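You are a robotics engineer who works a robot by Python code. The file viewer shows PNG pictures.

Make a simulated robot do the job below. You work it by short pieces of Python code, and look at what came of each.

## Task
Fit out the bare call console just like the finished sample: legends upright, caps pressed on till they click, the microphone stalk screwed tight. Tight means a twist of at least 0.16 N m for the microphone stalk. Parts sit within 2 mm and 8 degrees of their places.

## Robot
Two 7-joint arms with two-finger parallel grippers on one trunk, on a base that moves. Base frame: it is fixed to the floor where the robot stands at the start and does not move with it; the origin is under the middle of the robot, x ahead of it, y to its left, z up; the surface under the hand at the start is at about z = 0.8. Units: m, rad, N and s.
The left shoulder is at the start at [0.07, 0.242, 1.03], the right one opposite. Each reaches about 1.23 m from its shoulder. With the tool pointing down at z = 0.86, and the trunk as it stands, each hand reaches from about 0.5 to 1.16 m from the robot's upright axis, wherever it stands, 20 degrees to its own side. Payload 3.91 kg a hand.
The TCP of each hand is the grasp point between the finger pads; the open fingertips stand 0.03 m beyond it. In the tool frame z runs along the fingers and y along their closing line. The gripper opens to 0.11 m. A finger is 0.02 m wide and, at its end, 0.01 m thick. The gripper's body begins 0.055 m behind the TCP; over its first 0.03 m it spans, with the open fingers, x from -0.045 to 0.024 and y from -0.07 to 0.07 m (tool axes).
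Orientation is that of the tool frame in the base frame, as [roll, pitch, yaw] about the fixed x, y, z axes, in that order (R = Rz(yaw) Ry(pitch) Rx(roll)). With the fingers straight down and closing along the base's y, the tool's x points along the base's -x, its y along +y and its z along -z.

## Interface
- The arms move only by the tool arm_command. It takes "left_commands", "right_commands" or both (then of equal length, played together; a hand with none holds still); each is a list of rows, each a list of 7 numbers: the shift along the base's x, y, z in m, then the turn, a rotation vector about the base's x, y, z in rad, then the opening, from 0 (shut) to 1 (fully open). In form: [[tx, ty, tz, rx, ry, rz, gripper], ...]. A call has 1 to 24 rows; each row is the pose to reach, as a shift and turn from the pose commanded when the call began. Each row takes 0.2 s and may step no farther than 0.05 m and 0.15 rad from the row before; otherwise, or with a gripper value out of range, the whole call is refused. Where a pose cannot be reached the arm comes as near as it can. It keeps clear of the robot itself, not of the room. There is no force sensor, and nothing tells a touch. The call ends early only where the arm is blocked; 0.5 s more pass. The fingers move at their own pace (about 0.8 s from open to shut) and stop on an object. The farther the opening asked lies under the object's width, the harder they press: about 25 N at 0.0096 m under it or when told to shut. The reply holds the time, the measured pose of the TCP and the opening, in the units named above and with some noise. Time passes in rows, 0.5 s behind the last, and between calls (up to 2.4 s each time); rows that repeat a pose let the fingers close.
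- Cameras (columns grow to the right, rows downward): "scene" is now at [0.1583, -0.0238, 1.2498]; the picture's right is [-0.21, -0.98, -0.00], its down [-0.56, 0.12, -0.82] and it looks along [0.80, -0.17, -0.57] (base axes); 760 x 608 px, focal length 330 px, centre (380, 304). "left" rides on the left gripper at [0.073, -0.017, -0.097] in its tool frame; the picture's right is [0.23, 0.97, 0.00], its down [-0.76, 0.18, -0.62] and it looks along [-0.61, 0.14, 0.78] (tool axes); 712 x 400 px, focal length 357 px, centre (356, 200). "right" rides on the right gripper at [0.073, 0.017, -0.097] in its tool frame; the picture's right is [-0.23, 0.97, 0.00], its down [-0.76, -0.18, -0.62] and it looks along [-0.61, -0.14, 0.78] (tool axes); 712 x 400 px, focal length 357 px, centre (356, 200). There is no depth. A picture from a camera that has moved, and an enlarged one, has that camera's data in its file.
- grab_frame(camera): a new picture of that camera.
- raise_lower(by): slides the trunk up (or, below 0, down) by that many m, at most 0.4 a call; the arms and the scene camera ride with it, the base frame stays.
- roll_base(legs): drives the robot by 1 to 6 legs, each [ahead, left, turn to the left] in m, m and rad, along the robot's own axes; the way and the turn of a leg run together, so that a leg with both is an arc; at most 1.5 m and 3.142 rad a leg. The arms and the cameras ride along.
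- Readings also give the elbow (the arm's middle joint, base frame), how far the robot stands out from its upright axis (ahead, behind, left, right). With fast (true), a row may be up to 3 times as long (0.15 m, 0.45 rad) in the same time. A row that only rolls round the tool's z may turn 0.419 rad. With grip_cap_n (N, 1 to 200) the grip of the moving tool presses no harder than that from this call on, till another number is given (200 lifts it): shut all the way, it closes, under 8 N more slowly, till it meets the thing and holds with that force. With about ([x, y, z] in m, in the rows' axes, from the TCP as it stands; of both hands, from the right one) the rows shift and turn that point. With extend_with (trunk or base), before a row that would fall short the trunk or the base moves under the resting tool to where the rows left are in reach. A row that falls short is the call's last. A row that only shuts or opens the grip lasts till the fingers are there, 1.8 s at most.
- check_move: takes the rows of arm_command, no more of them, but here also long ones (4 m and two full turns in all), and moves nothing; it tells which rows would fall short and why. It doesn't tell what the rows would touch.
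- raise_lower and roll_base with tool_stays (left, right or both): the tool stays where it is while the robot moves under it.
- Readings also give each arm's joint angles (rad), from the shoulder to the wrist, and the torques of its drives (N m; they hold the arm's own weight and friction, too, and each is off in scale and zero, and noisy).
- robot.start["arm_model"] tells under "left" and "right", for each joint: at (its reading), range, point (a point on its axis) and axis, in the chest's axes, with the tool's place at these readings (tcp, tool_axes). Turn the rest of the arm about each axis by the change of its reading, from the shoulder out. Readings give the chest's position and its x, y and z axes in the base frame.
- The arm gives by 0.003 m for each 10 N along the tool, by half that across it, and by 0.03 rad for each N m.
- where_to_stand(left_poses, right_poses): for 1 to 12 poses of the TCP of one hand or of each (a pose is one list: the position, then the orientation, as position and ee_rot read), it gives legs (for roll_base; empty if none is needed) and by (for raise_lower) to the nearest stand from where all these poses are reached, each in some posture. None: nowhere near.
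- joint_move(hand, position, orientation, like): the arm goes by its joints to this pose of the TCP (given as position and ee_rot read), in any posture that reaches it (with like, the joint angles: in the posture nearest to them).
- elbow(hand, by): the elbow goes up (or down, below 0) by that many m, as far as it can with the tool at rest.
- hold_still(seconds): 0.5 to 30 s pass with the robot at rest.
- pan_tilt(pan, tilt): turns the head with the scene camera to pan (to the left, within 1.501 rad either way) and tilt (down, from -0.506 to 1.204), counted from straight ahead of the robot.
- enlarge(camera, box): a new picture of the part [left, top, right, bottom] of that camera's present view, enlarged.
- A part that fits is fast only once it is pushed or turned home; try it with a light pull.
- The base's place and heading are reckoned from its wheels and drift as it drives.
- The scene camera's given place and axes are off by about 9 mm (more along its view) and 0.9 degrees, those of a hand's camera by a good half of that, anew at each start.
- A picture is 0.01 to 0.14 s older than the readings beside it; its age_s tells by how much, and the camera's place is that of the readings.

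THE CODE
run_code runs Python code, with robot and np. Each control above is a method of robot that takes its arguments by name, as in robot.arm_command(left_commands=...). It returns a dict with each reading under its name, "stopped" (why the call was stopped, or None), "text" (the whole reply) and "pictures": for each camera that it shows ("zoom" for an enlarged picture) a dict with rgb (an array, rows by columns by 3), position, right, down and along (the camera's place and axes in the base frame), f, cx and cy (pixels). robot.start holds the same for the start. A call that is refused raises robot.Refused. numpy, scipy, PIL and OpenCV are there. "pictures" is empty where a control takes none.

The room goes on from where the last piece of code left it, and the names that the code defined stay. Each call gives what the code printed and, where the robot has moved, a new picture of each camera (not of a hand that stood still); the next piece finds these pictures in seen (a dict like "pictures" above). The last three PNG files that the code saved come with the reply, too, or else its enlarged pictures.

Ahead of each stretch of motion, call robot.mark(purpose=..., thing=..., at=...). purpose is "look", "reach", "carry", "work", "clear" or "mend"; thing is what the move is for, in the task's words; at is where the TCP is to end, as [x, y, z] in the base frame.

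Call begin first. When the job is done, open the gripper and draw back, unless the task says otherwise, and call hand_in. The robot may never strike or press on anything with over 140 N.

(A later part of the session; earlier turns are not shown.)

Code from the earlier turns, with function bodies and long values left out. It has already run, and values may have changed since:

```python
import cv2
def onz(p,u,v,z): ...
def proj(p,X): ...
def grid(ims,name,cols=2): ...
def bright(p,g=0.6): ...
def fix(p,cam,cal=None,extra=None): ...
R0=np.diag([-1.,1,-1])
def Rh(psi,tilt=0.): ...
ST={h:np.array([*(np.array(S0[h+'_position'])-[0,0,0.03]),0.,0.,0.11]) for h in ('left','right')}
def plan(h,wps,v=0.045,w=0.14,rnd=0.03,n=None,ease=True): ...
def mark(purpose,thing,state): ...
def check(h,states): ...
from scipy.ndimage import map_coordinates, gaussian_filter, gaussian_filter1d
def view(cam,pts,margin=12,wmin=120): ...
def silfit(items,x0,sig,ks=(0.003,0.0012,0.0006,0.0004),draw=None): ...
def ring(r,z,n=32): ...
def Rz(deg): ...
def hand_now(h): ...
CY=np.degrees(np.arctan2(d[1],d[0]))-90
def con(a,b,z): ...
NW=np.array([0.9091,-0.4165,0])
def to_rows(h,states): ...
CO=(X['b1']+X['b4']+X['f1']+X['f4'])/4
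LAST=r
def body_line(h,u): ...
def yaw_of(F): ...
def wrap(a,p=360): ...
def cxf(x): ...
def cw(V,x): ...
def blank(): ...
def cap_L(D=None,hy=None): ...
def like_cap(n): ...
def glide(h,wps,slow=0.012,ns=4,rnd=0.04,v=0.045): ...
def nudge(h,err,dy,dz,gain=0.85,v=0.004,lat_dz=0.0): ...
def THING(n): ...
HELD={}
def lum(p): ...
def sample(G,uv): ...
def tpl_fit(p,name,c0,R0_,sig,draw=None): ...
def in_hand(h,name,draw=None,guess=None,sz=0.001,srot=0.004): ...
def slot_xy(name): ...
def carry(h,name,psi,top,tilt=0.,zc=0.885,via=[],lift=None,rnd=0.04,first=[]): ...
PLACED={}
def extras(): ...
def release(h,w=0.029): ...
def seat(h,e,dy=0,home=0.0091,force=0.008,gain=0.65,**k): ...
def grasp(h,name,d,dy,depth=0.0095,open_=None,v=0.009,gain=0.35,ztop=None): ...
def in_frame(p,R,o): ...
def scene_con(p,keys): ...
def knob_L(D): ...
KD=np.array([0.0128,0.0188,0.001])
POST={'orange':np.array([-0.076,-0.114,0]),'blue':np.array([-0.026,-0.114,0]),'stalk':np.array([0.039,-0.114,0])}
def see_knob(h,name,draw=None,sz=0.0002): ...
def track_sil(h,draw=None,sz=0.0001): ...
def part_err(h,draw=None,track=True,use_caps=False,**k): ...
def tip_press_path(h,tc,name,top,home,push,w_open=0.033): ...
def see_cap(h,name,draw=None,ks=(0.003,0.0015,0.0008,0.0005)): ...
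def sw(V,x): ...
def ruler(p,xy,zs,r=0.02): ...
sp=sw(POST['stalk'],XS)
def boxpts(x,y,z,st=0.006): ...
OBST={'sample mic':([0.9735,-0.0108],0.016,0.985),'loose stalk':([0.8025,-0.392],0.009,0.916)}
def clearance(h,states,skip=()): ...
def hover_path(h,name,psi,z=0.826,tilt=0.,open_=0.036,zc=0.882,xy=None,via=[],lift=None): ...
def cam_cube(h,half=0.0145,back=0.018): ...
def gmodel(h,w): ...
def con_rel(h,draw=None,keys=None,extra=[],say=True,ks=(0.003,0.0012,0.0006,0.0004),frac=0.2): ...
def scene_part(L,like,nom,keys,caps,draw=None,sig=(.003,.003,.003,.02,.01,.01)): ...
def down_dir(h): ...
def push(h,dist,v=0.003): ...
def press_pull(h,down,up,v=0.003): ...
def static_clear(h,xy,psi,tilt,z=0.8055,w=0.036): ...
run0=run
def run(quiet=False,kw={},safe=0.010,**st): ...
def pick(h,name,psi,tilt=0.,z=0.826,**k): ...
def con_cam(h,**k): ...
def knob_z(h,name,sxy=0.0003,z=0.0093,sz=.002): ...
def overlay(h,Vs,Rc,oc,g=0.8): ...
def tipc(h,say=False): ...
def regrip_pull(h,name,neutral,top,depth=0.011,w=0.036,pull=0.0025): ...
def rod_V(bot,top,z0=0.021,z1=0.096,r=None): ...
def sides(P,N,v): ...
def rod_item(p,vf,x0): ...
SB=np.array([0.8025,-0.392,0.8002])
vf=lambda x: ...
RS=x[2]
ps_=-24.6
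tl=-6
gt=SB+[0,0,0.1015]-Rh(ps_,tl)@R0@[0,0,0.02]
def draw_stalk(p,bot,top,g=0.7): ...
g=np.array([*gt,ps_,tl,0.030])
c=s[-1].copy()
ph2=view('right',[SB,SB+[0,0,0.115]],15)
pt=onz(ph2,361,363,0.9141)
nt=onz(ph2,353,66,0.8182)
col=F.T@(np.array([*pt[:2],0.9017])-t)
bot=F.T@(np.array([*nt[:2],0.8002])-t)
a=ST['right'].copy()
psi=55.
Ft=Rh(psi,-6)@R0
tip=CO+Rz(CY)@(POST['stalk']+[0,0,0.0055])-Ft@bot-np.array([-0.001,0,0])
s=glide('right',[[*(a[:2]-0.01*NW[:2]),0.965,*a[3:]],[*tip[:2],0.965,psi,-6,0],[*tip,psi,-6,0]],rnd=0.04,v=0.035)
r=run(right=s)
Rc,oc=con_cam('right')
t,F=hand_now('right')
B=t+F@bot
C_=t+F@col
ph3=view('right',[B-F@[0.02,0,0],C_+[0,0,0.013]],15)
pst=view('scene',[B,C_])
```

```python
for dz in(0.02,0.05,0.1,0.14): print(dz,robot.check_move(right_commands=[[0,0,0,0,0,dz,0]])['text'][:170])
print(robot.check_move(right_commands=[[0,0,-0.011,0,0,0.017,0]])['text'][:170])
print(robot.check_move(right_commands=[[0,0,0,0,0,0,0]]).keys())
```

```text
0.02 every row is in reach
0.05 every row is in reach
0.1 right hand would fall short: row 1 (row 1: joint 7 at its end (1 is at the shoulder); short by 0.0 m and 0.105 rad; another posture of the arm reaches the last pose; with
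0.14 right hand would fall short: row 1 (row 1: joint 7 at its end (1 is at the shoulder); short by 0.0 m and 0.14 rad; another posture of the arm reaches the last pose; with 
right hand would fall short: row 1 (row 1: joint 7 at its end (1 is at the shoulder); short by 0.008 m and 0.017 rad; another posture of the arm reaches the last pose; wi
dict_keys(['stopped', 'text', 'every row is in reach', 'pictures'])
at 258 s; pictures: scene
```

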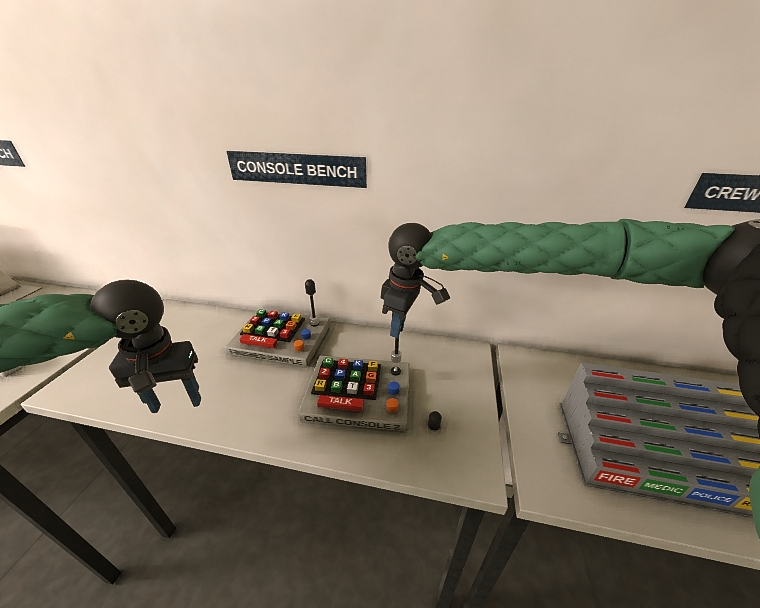

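```python
ST['right']=np.array([0.7334,-0.1946,0.9542,54.03,-6,0])
def scene_cam_con(p,caps,post=True):
    items=[(p,lambda x,k=k:cw(cap_L([x[6],0.015,0.0007])+PLACED[k],x),like_cap(k)) for k in caps]+[(p,lambda x,k=k:cw(knob_L(KD)+POST[k]+[0,0,0.0091],x),like_cap(k)) for k in('blue','orange')]
    x,q=silfit(items,np.r_[np.zeros(6),0.0107],[.003,.003,.0001,.0003,.0001,.0001,.0003],ks=(0.003,0.002,0.0012,0.001));print('scene fit',np.round(x*1e3,2),q);return cxf(x)
def stalk_axis(h='right',held=True,bot0=None,top0=None,zlo=0.024,zhi=0.075,name='a.png'):
    Rc,oc=con_cam(h);t,F=hand_now(h)
    B=Rc.T@(t+F@HELD[h]['c']-oc) if bot0 is None else bot0;C_=Rc.T@(t+F@col-oc) if top0 is None else top0
    ph=in_frame(view(h,np.array([B-[0,0,0.012],B+[0,0,0.115]])@Rc.T+oc,22),Rc,oc)
    ps=view('scene',[con(0.01,-0.09,0.87)]);Rs,os_=scene_cam_con(ps,['F','G','n3','K','A']);ps=in_frame(ps,Rs,os_)
    vf=lambda x:rod_V(B+[x[0],x[1],0],C_+[x[2],x[3],0],zlo,zhi,r=x[4]);x0=np.array([0,0,0,0,RS])
    x,q=silfit([rod_item(p,vf,x0) for p in(ph,ps)],x0,[.003,.003,.001,.001,.0003],ks=(0.003,0.002,0.001,0.0008))
    B=B+[x[0],x[1],0];C_=C_+[x[2],x[3],0];P0=POST['stalk']
    print('stalk bottom',np.round((B-P0)*1e3,2),'collar',np.round((C_-P0)*1e3,2),q,'r',round(x[4]*1e3,2),'shift',np.round(x[:4]*1e3,1))
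    ims=[]
    for p in(ph,ps):
        im=draw_stalk(p,B,C_);cv2.polylines(im,[np.round((proj(p,ring(0.003,0.0013)+P0)-0.5)*8).astype(np.int32)],True,(0,255,0),1,cv2.LINE_AA,3);ims.append(im)
    grid(ims,name);tc=Rc.T@(t-oc);print('tip-cmd',np.round((CO+Rz(CY)@tc-ST[h][:3])*1e3,1),'hand yaw',round(yaw_of(Rc.T@F)+CY,2))
    return B-P0,C_-P0,Rc.T@F,tc
B,C_,Fc,tc=stalk_axis()
```

```text
scene fit [ 0.74 -0.61  0.05  4.1  -0.   -0.   10.88] [(32, 44), (43, 48), (50, 50), (38, 43), (42, 48), (42, 44), (44, 44)]
stalk bottom [-0.49 -0.16 28.27] collar [ -0.16   0.24 129.78] [(44, 67), (40, 56)] r 4.42 shift [-0.2 -0.6 -0.9 -1.5]
tip-cmd [-1.1  0.5 -0.3] hand yaw 53.83
at 258 s; pictures: a.png
```

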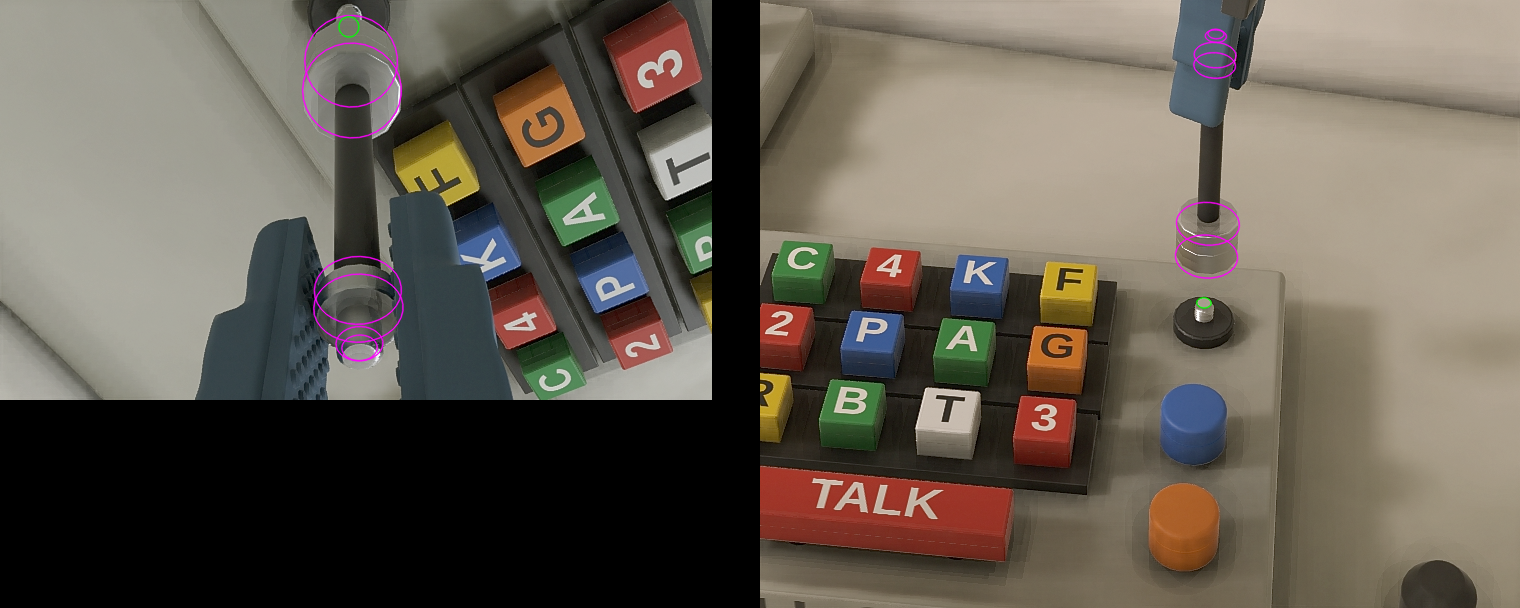

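```python
dzz=np.array([0,0,0.0018]);P0=POST['stalk']
HELD['right']['c']=Fc.T@(B+P0+dzz-tc);col=Fc.T@(C_+P0+dzz-tc);print(HELD['right']['c']*1e3,col*1e3)
def about(h,pt,psi=None,tilt=None,shift=(0,0,0)):
    "state with a new turn and lean that keeps the hand-frame point pt where it is (plus shift)"
    a=ST[h].copy();W=a[:3]+Rh(a[3],a[4])@R0@pt+shift
    if psi is not None:a[3]=psi
    if tilt is not None:a[4]=tilt
    a[:3]=W-Rh(a[3],a[4])@R0@pt;return a
g=about('right',col,psi=50,shift=Rz(CY)@[0.0003,0.0001,0.0045-(B[2]+0.0018)])
m=about('right',col,psi=50,shift=Rz(CY)@[0.0003,0.0001,-0.006])
s=plan('right',[m,g],v=0.008,rnd=0.003);rr_=robot.check_move(right_commands=to_rows('right',s));assert 'every row' in rr_['text'],rr_['text']
r=run0(right=s);B,C_,Fc,tc=stalk_axis()
```

```text
[-11.1874   0.1689 -80.8064] [-0.0537  0.0339 20.087 ]
right tip [ 0.7313 -0.1976  0.9285] err mm [-2.6 -2.9 -0.2] rot [-0.0064 -0.0019  0.0044] w 0.0149 elbow z 1.2193 q7 -2.923 tq [40.31, 0.36, 18.69, 1.54, 0.54, 0.36, 0.37]
scene fit [ 0.74 -0.66  0.07  4.   -0.   -0.   10.88] [(33, 44), (44, 48), (50, 50), (37, 43), (41, 48), (42, 44), (44, 44)]
stalk bottom [-0.27 -1.76  3.69] collar [ -0.38  -1.26 105.19] [(45, 67), (37, 54)] r 4.41 shift [0. 0. 0. 0.]
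tip-cmd [-2.1 -1.  -1.1] hand yaw 50.1
at 260 s; pictures: scene, right, a.png
```

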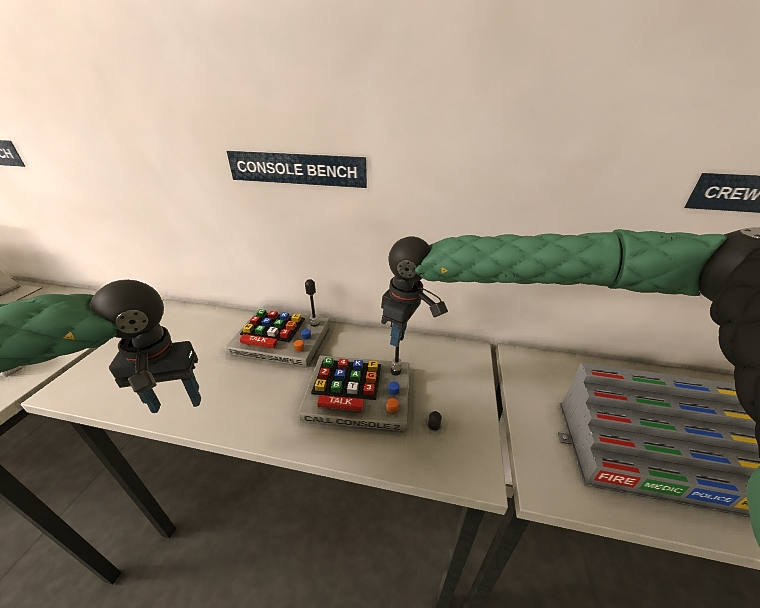

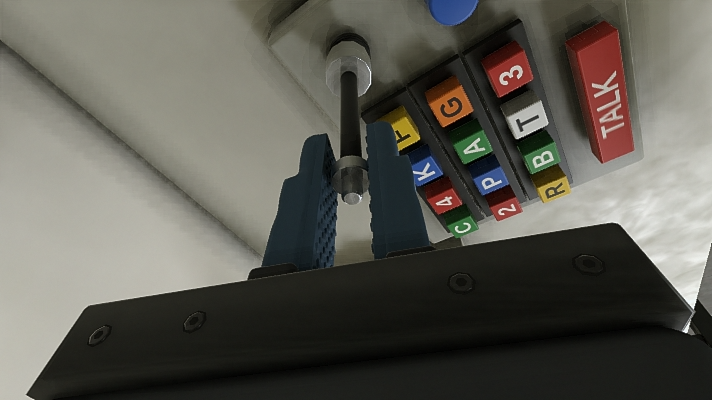

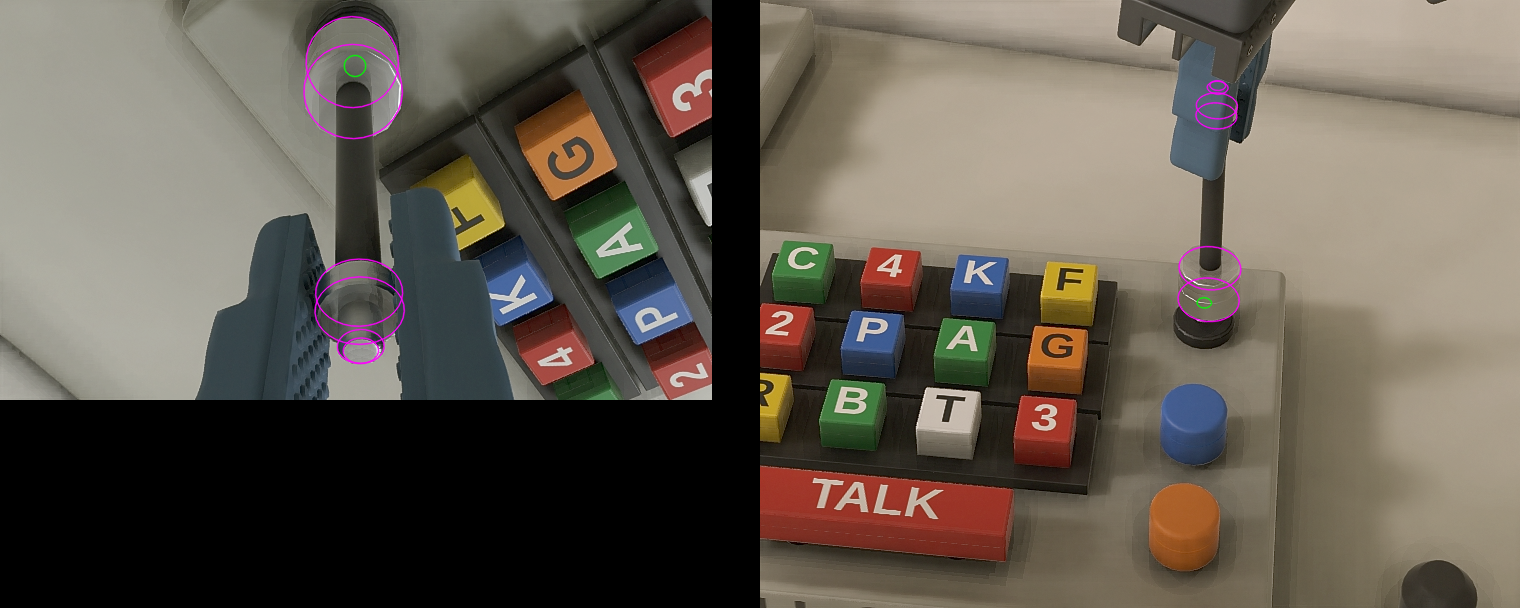

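```python
a=ST['right'];mark('work','microphone stalk',[*a[:2],a[2]-0.008,a[3],a[4],0])
r=run0(right=nudge('right',B,0,-0.0035-B[2],gain=0.75,v=0.0025));B,C_,Fc,tc=stalk_axis()
```

```text
right tip [ 0.7335 -0.1951  0.9216] err mm [-0.9 -1.5  0.1] rot [-0.0058 -0.0011  0.0045] w 0.015 elbow z 1.2168 q7 -2.923 tq [37.58, -1.26, 17.52, 0.6, 0.49, -0.07, 0.32]
scene fit [ 0.95 -0.7   0.09  6.26  0.   -0.01 10.87] [(33, 44), (42, 48), (50, 50), (37, 43), (43, 48), (41, 44), (44, 44)]
stalk bottom [-0.39 -0.31 -2.93] collar [ 0.01 -0.16 98.57] [(46, 67), (37, 54)] r 4.4 shift [-0.5  0.2 -0.1 -0.2]
tip-cmd [-1.8 -1.1 -0.5] hand yaw 49.98
at 261 s; pictures: scene, right, a.png
```

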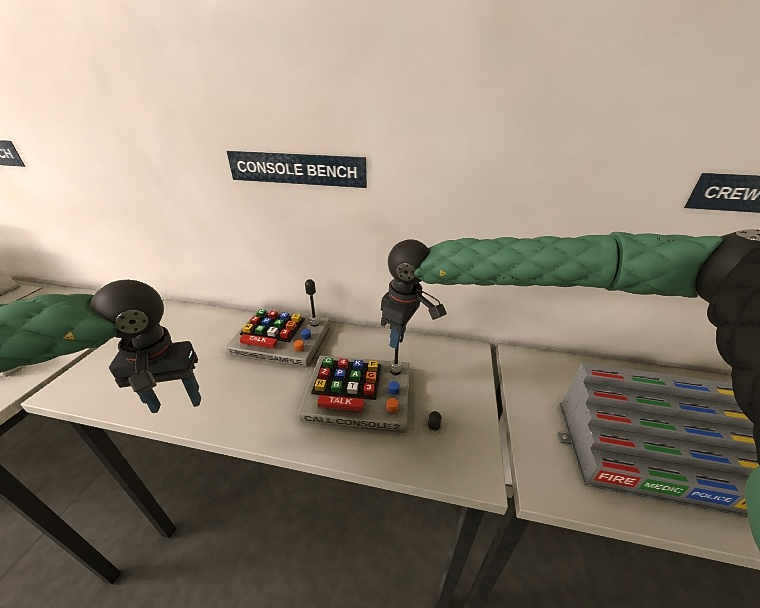

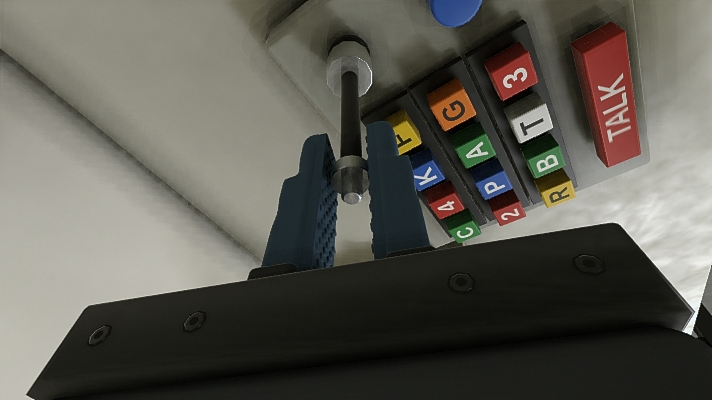

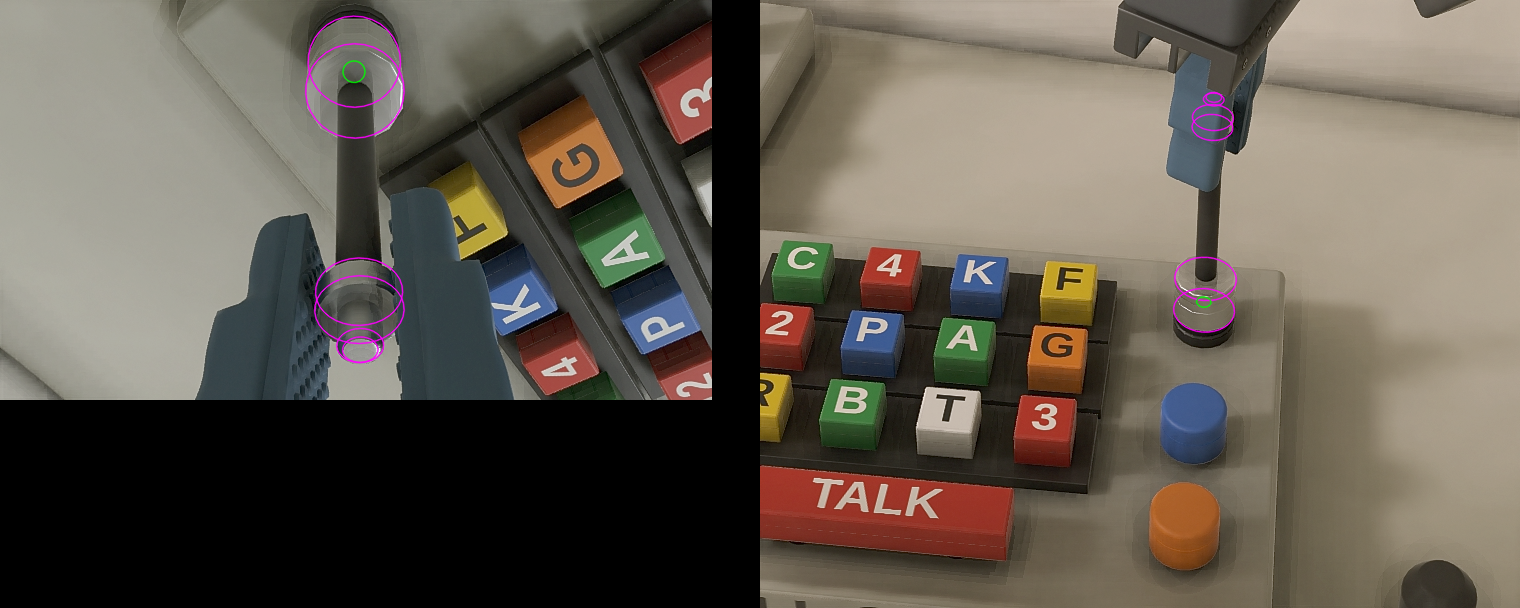

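```python
s=np.array([about('right',col,tilt=tl,shift=np.array([0,0,-0.001])*k) for tl,k in((-4.5,0.25),(-2.5,0.6),(-0.8,0.9),(0,1))])
r=run0(right=s)
HELD['right']['c']=col-[0,0,0.1015];B,C_,Fc,tc=stalk_axis()
```

```text
right tip [ 0.7316 -0.1967  0.9218] err mm [-1.5 -1.6  1.5] rot [-0.0005 -0.0069  0.0029] w 0.015 elbow z 1.2222 q7 -2.923 tq [37.46, -1.19, 15.23, 2.08, 0.95, 0.26, 0.45]
scene fit [ 0.95 -0.63  0.07  6.09 -0.   -0.   10.86] [(33, 44), (45, 48), (50, 50), (39, 43), (40, 48), (41, 44), (44, 44)]
stalk bottom [-0.41 -0.33 -2.93] collar [-0.18 -0.14 98.57] [(48, 69), (35, 54)] r 4.41 shift [-0.9 -1.2 -0.1 -0.2]
tip-cmd [-1.9 -0.8  0.5] hand yaw 49.9
at 262 s; pictures: scene, right, a.png
```

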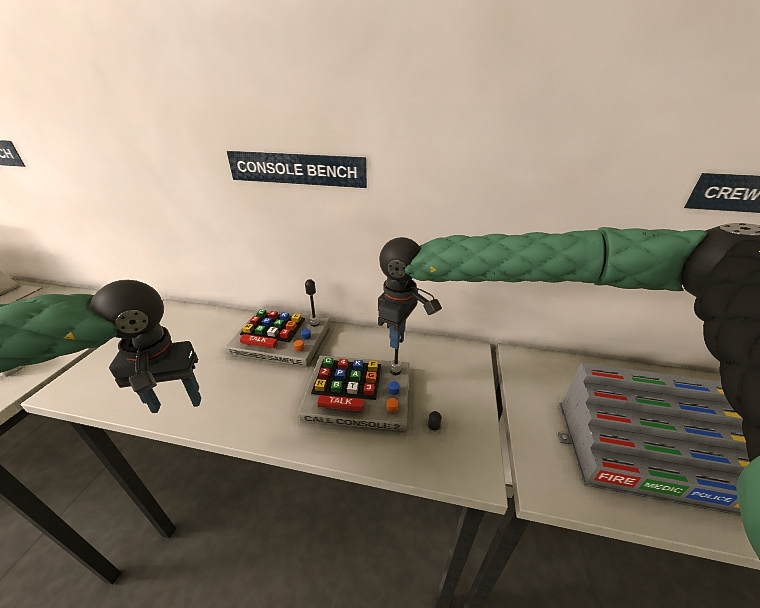

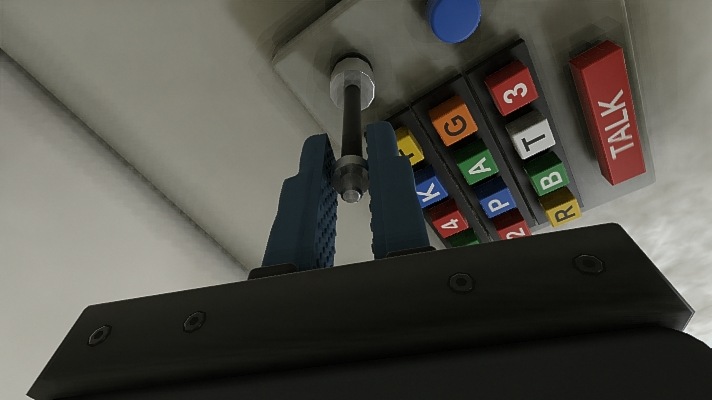

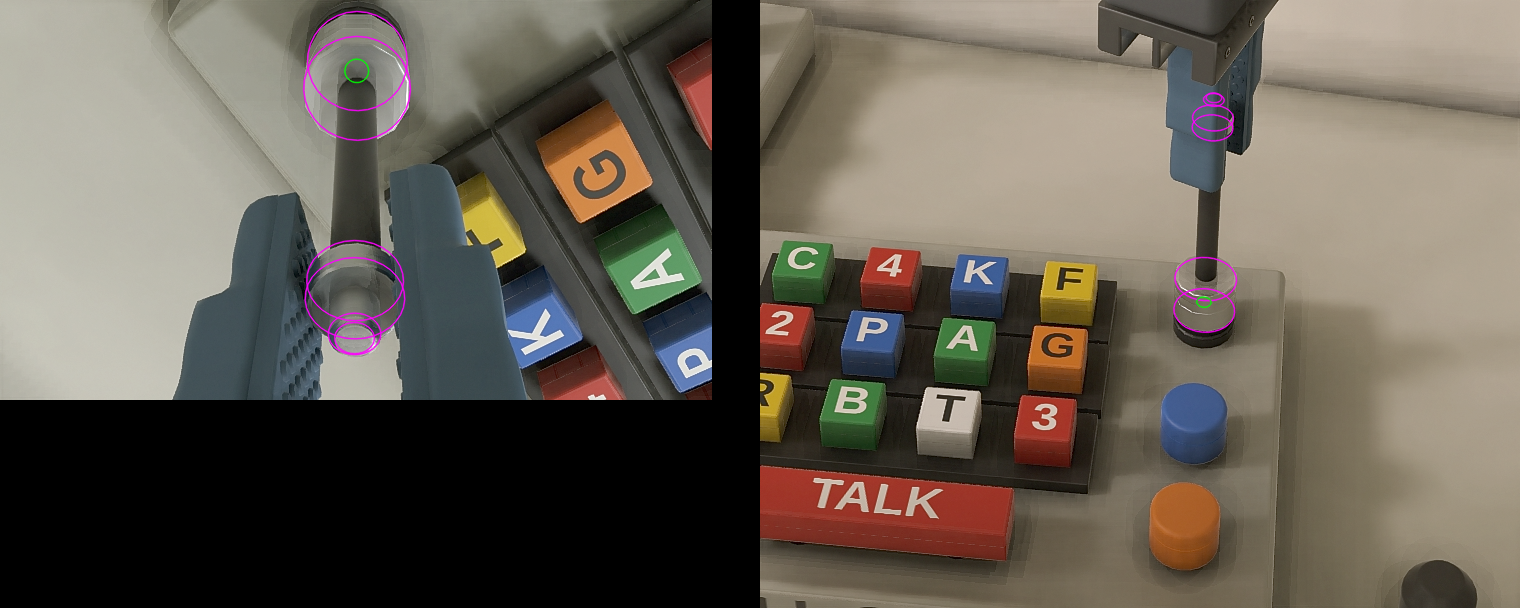

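```python
NUT=[]
def nut_pic(h='right'):
    t,F=hand_now(h);p=view(h,t+F@(col-[0,0,0.0835]));NUT.append(p);return p
def roll(h,deg,dz,step=17):
    a=ST[h].copy();n=int(np.ceil(abs(deg)/step))+1;w=np.ones(n);w[0]=w[-1]=0.5;f=np.cumsum(w)/w.sum()
    return np.array([a+np.array([0,0,dz,deg,0,0])*k for k in f])
def screw_state(h='right'):
    tc,Fc=con_rel(h,say=False,extra=extras());print('tip from stud mm',np.round((tc-POST['stalk'])*1e3,2),'nut bottom',round((tc[2]+col[2]-0.1015)*1e3,2),'tip-cmd',np.round((CO+Rz(CY)@tc-ST[h][:3])*1e3,1),'yaw err',round(wrap(yaw_of(Fc)+CY-ST[h][3]),2),'j7 torque',LAST[h+'_joint torques'][6])
nut_pic();s=roll('right',-150,-0.0008)
rr_=robot.check_move(right_commands=to_rows('right',s));print(rr_['text'])
r=run(right=s);nut_pic();screw_state()
ps=view('scene',[con(0.039,-0.114,0.87)]);grid([bright(p,0.7) for p in NUT[-2:]]+[bright(ps)[150:550]],'a.png')
```

```text
every row is in reach
right tip [ 0.7321 -0.1975  0.9216] err mm [-1.  -2.4  2.1] rot [ 0.0023  0.0073 -0.0003] w 0.0149 elbow z 1.2179 q7 -0.312 tq [38.34, -1.33, 16.75, -0.36, -0.03, -0.23, 0.2]
tip from stud mm [ 0.72 -0.02 79.63] nut bottom -1.79 tip-cmd [-1.4 -1.3  2.4] yaw err 0.01 j7 torque 0.2
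at 265 s; pictures: scene, right, a.png
```

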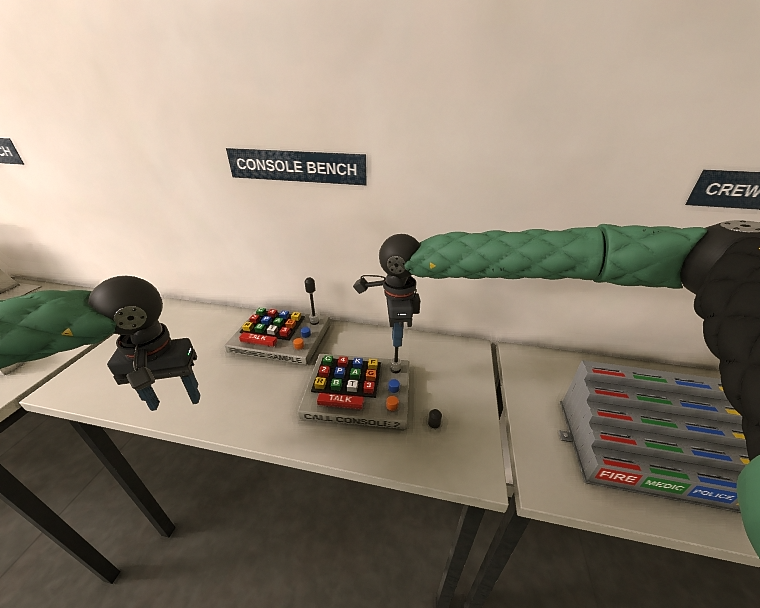

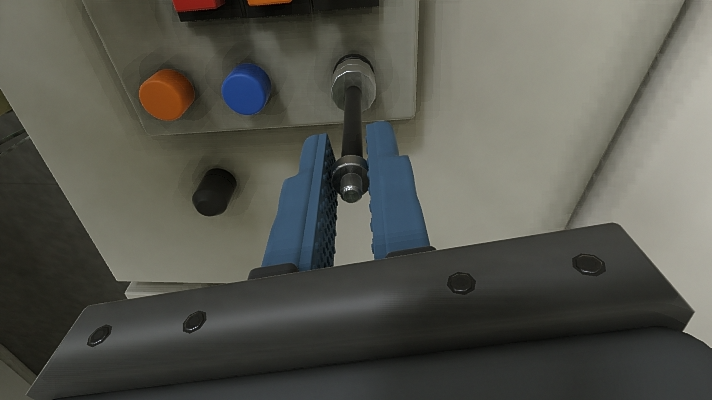

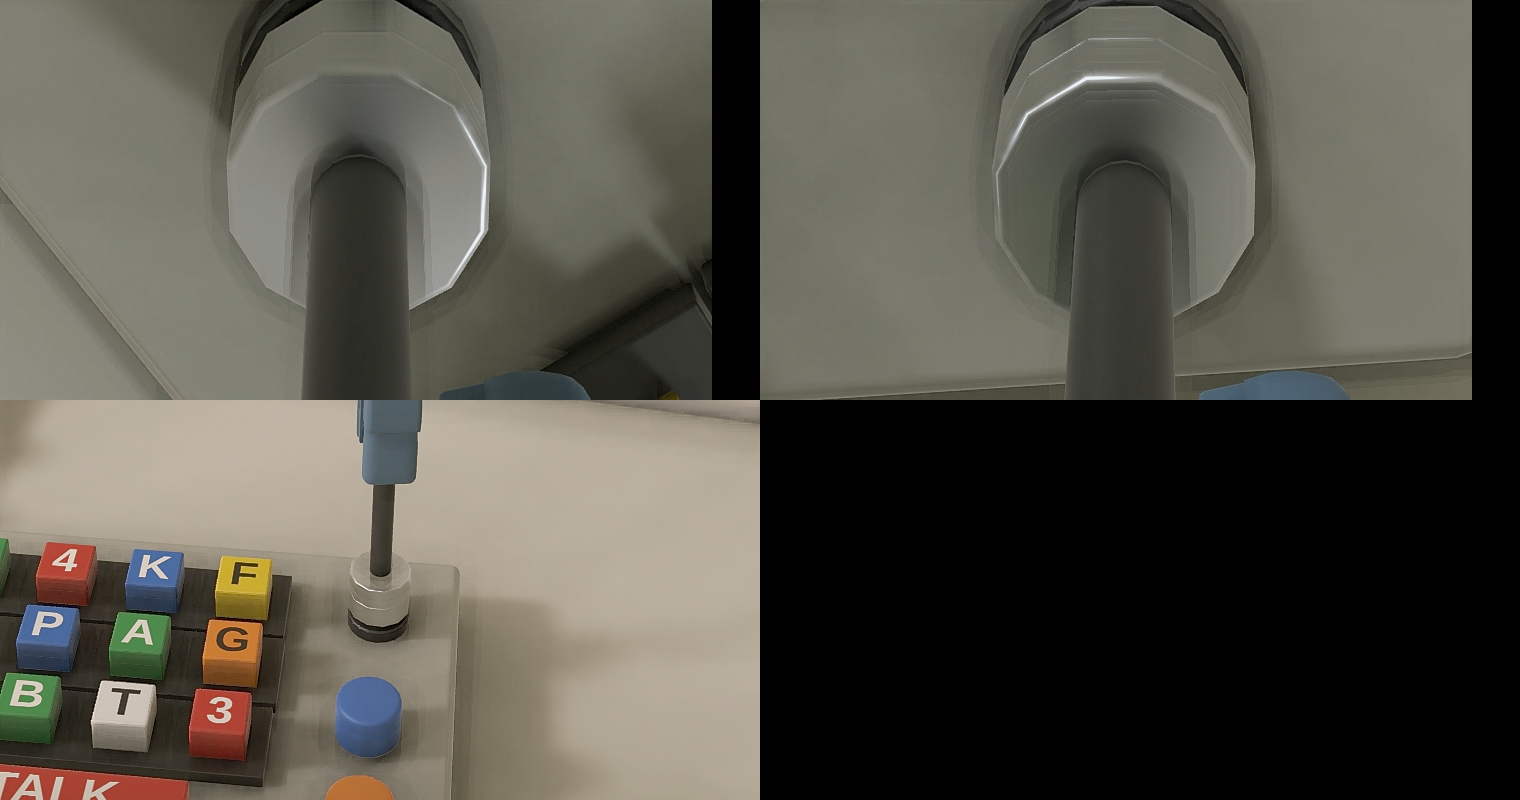

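```python
_con=con_rel
def con_rel(h,draw=None,keys=None,extra=[],say=True,ks=(0.003,0.0012,0.0006,0.0004),frac=0.2):
    b=fix(robot.grab_frame(camera=h)['pictures'][h],h);items=[];ks_=[];x0=np.r_[np.zeros(6),0.0109,0.0128]
    todo=[(k,lambda x,k=k:cw(cap_L([x[6],0.015,0.0007],x[6]+0.039 if k=='TALK' else None)+PLACED[k],x),like_cap(k)) for k in PLACED if k!='T']
    todo+=[(k,lambda x,k=k:cw(knob_L([x[7],KD[1],KD[2]])+POST[k]+[0,0,0.0091],x),like_cap(k)) for k in('blue','orange')]
    for k,vf,like in todo:
        V=vf(x0)
        if ((V-b['position'])@b['along']).min()<0.03: continue
        u,v=proj(b,V.mean(0))
        if not(8<u<704 and 2<v<body_line(h,u)-12): continue
        items.append((view(h,V,15),vf,like));ks_.append(k)
    x,q=silfit(items,x0,[.003,.003,.0003,.0005,.0002,.0002,.00005,.00005],ks=ks,draw=draw)
    t,F=hand_now(h);R,o=cxf(x);tc=R.T@(t-o);Fc=R.T@F
    if say: print('console fit mm',np.round(x*1e3,2),dict(zip(ks_,q)),'tip in console mm',np.round(tc*1e3,2))
    return tc,Fc
def nut_height(name=None):
    ps=view('scene',[con(0.01,-0.09,0.87)]);import io,contextlib
    with contextlib.redirect_stdout(io.StringIO()): Rs,os_=scene_cam_con(ps,['F','G','n3','K','A'])
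    q=in_frame(ps,Rs,os_);zs=np.arange(-0.014,0.03,0.0001)
    d=q['position']-P0;d[2]=0;d/=np.linalg.norm(d);tg=np.array([-d[1],d[0],0])
    prof=np.mean([sample(lum(ps),proj(q,P0+d*np.sqrt(0.0127**2-o*o)+tg*o+np.outer(zs,[0,0,1]))) for o in(-0.003,-0.0015,0,0.0015,0.003)],0)
    g=np.gradient(gaussian_filter1d(prof,2));m=(zs>-0.0095)&(zs<0.002);z=zs[m][g[m].argmax()];m2=zs<-0.0095;z2=zs[m2][g[m2].argmin()]
    print('scene: nut bottom',round(z*1e3,1),'boss foot',round(z2*1e3,1),'difference',round((z-z2)*1e3,1));return z-z2
con_rel('right');screw_state();nut_height()
# the same on the sample
pss=view('scene',[sp+[0,0,0.02]]);d=pss['position']-sp;d[2]=0;d/=np.linalg.norm(d)
zs=np.arange(-0.018,0.005,0.0001);prof=sample(lum(pss),proj(pss,sp+d*0.0127+np.outer(zs,[0,0,1])));g=np.gradient(gaussian_filter1d(prof,2));print('sample',zs[g.argmax()]-zs[g.argmin()],zs[g.argmax()]);blank()
```

```text
console fit mm [ 0.38  0.28  2.05  5.85  0.02  0.1  10.9  12.9 ] {'blue': (114, 154), 'orange': (166, 166)} tip in console mm [  38.77 -114.63   77.58]
tip from stud mm [-0.22 -0.62 77.6 ] nut bottom -3.82 tip-cmd [-2.4 -1.6  0.4] yaw err -0.32 j7 torque 0.2
scene: nut bottom -3.4 boss foot -12.9 difference 9.5
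sample 0.005799999999999965 -0.006600000000000068
at 265 s; pictures: none, as the robot has not moved
```

```python
import inspect
s=roll('right',-175,-0.0008)
check('right',s)
mark('work','microphone stalk',s[-1])
r=run(right=s)
p=nut_pic();screw_state();nut_height()
print(r['right_joint angles'],r['right_joint torques'])
grid([bright(x['rgb']) if 'bright' in globals() else x['rgb'] for x in NUT[-3:]],'a.png',3)
```

```text
every row is in reach
right tip [ 0.7323 -0.1969  0.9194] err mm [-0.8 -1.8  0.7] rot [-0.0061 -0.0011  0.0051] w 0.0149 elbow z 1.2106 q7 2.744 tq [38.36, -1.95, 17.16, -0.05, -0.01, -0.45, 0.32]
tip from stud mm [-0.04  0.16 77.48] nut bottom -3.93 tip-cmd [-2.  -0.9  1.1] yaw err -0.03 j7 torque 0.32
scene: nut bottom -4.0 boss foot -12.8 difference 8.8
[1.583, 0.834, -1.71, 1.922, -1.618, 1.443, 2.744] [38.36, -1.95, 17.16, -0.05, -0.01, -0.45, 0.32]
at 267 s; pictures: scene, right
```

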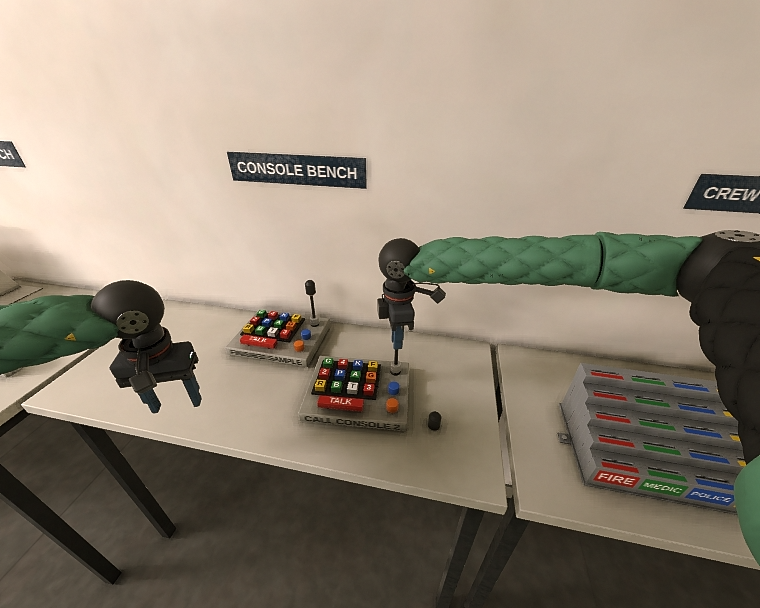

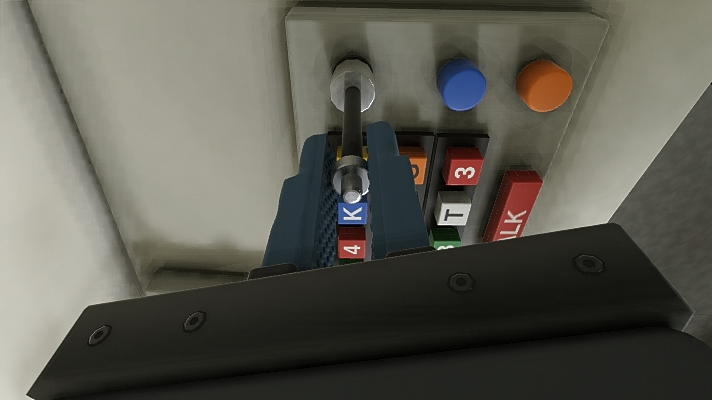

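```python
grid([bright(x['rgb']) for x in NUT[-3:]],'b.png',3)
print(len(NUT))
```

```text
3
at 267 s; pictures: none, as the robot has not moved
```

```python
grid([bright(x['rgb']) for x in NUT[-3:]]+[bright(view('scene',[con(0.039,-0.114,0.85)]))[104:504,24:736]],'a.png',2)
```

```text
at 267 s; pictures: a.png
```

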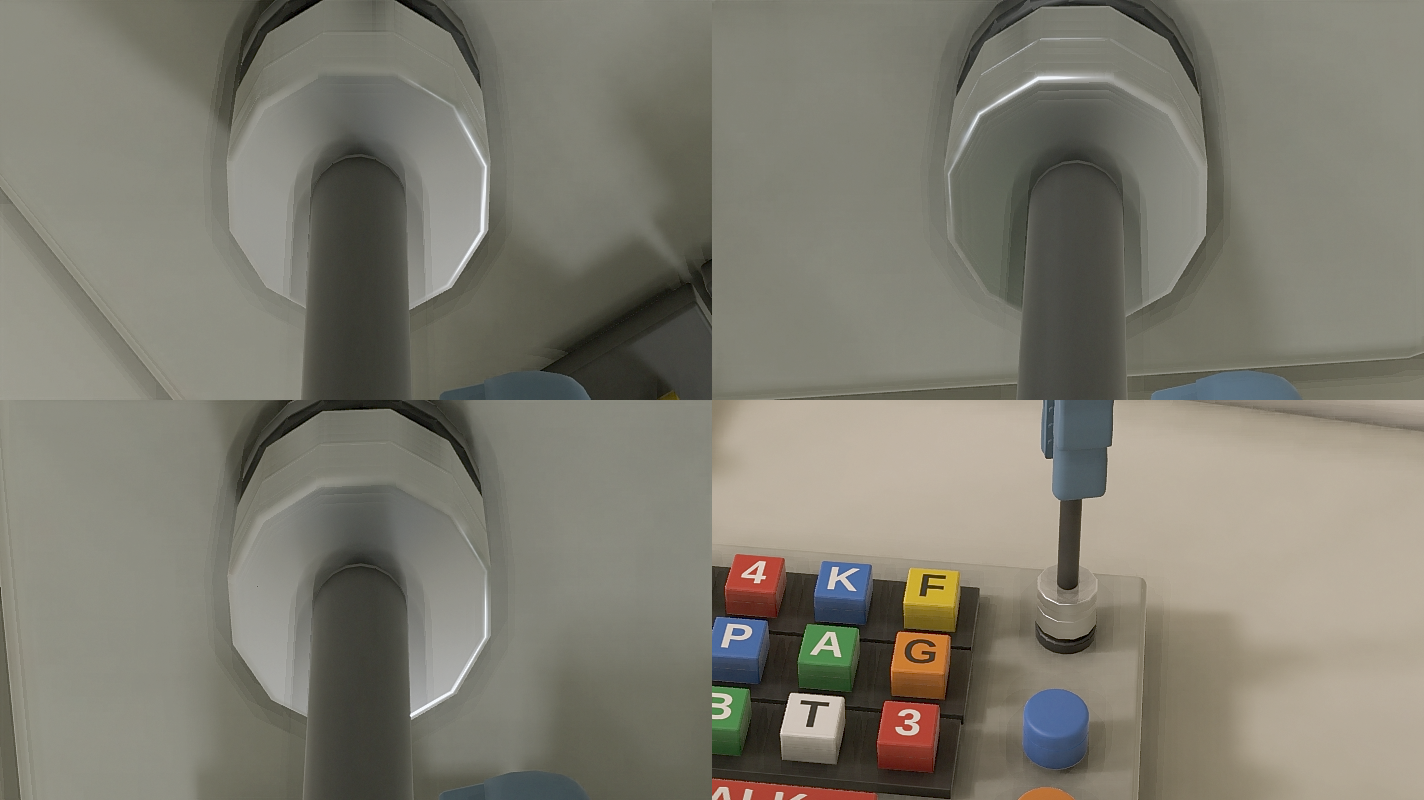

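```python
s=push('right',-0.004,0.002)
mark('work','microphone stalk',s[-1])
r=run(right=s)
p=nut_pic();screw_state();nut_height();nut_height()
grid([bright(x['rgb']) for x in NUT[-2:]],'a.png',2)
```

```text
right tip [ 0.7323 -0.1969  0.9194] err mm [-0.8 -1.8 -3.3] rot [-0.006  -0.0001  0.0011] w 0.0149 elbow z 1.209 q7 2.749 tq [44.51, 0.22, 21.39, 0.21, -0.06, -0.28, 0.47]
tip from stud mm [-0.03  0.12 77.49] nut bottom -3.92 tip-cmd [-2.  -0.9 -2.9] yaw err -0.3 j7 torque 0.47
scene: nut bottom -4.0 boss foot -12.8 difference 8.8
scene: nut bottom -4.0 boss foot -12.8 difference 8.8
at 268 s; pictures: scene, a.png
```

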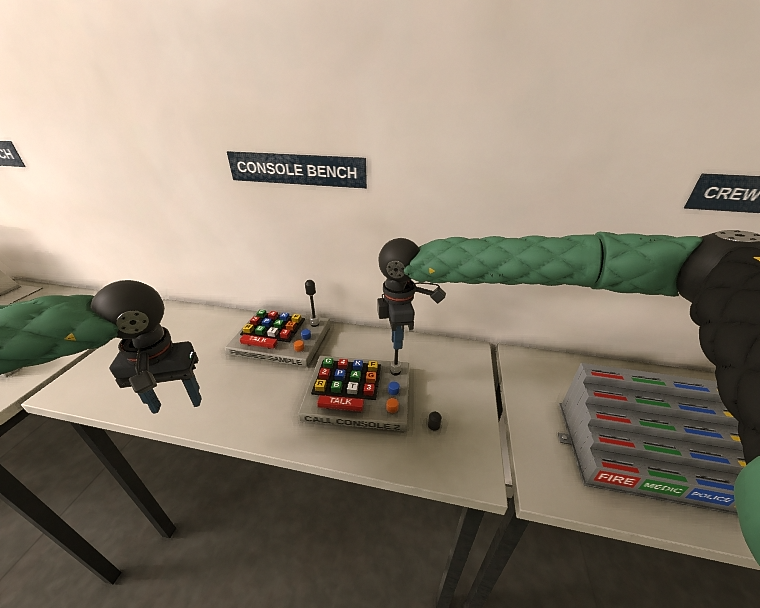

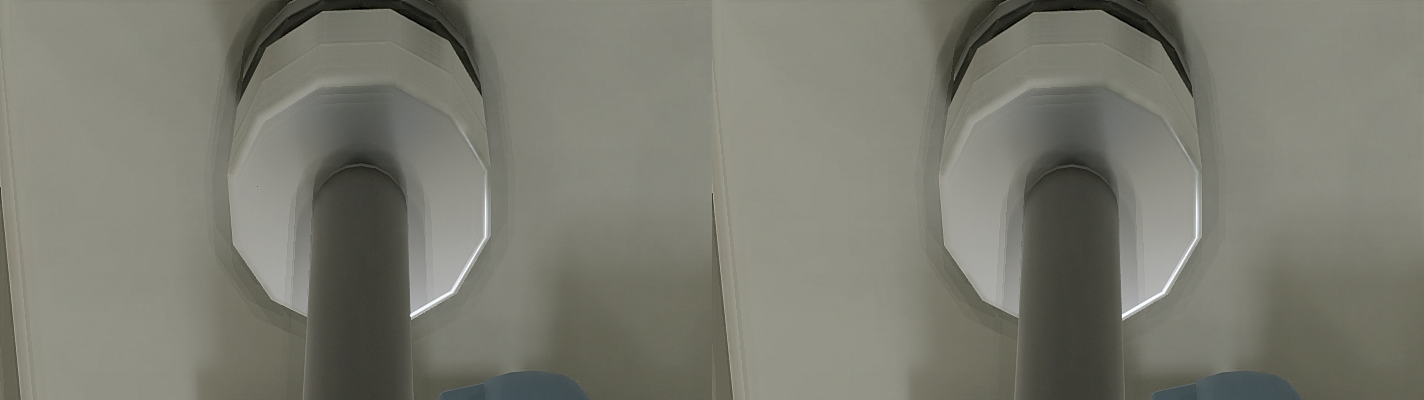

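```python
a=ST['right'].copy();a[2]-=0.0018
b=a.copy();b[5]=0.028
mark('work','microphone stalk',a)
run(quiet=True,right=[a,b])
s=roll('right',320,0,step=22)
r=run(right=s)
screw_state();nut_height();p=nut_pic()
grid([bright(x['rgb']) for x in NUT[-2:]],'a.png',2)
```

```text
right tip [ 0.7327 -0.1982  0.9193] err mm [-0.4 -3.1 -1.6] rot [-0.0011 -0.0025  0.0042] w 0.0278 elbow z 1.2216 q7 -2.838 tq [41.29, 0.51, 18.28, 1.78, 0.59, 0.46, 0.68]
tip from stud mm [ 0.54 -0.08 76.14] nut bottom -5.27 tip-cmd [-1.6 -1.3 -2.4] yaw err -0.29 j7 torque 0.68
scene: nut bottom -4.1 boss foot -12.9 difference 8.8
at 273 s; pictures: scene, right, a.png
```

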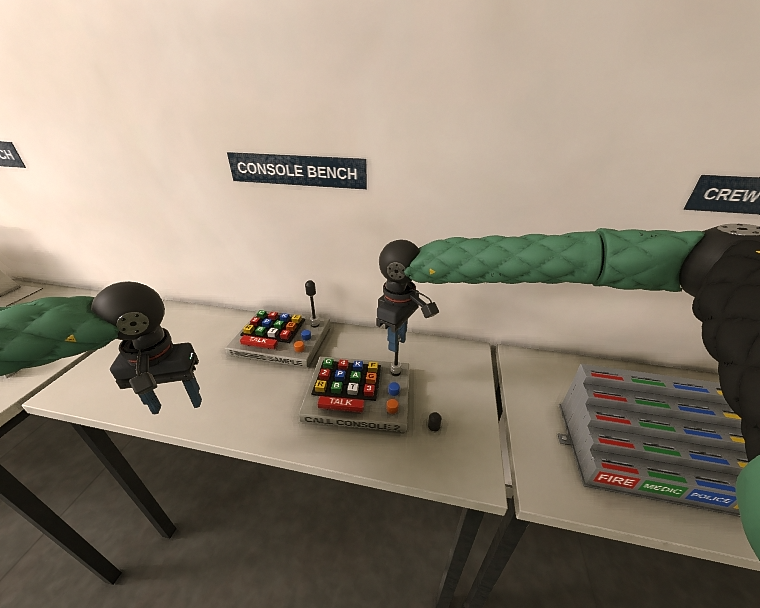

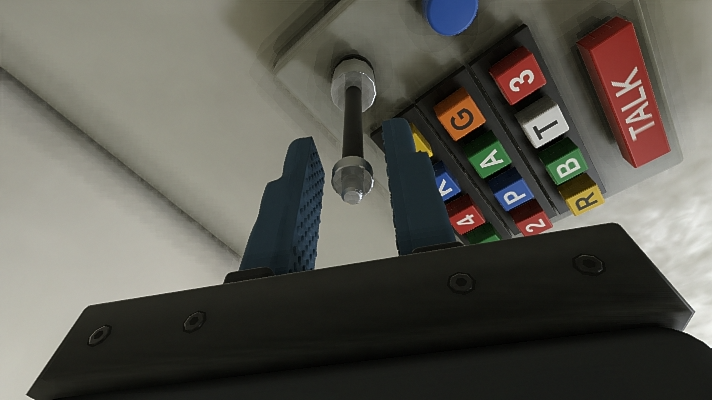

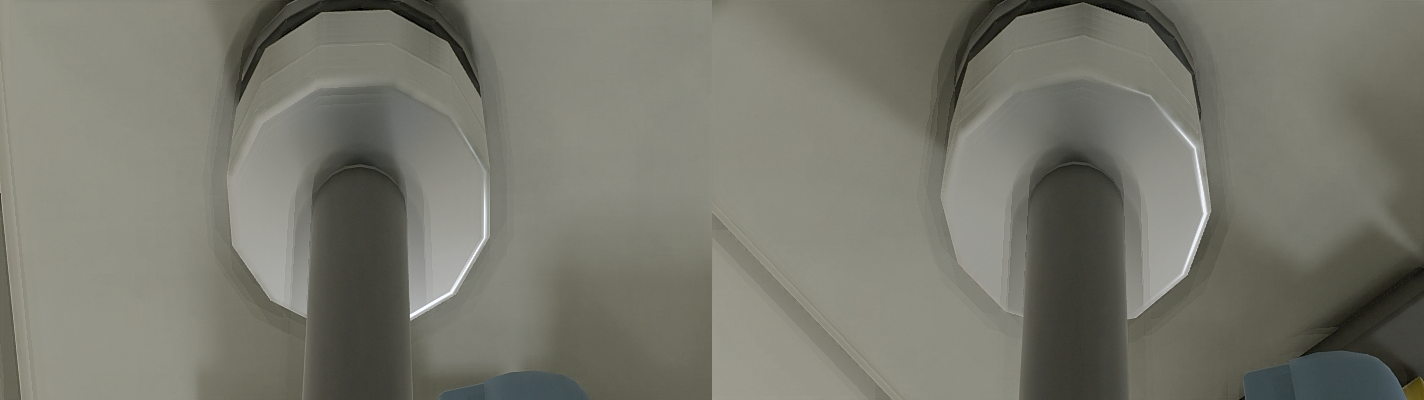

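```python
c=ST['right'].copy();c[5]=0
mark('work','microphone stalk',c)
run(quiet=True,right=[c]);p=nut_pic()
s=roll('right',-325,-0.0012)
r=run(right=s)
screw_state();nut_height();p=nut_pic()
grid([bright(x['rgb']) for x in NUT[-2:]],'a.png',2)
```

```text
right tip [ 0.7317 -0.1966  0.9197] err mm [-1.4 -1.5 -0. ] rot [0.0003 0.0016 0.0003] w 0.0151 elbow z 1.2098 q7 2.836 tq [42.23, 1.79, 19.17, 0.66, 0.14, 0.52, 0.26]
tip from stud mm [ 0.01  0.55 76.16] nut bottom -5.26 tip-cmd [-1.9 -0.5 -1.2] yaw err -0.16 j7 torque 0.26
scene: nut bottom -5.1 boss foot -12.8 difference 7.7
at 278 s; pictures: scene, right, a.png
```

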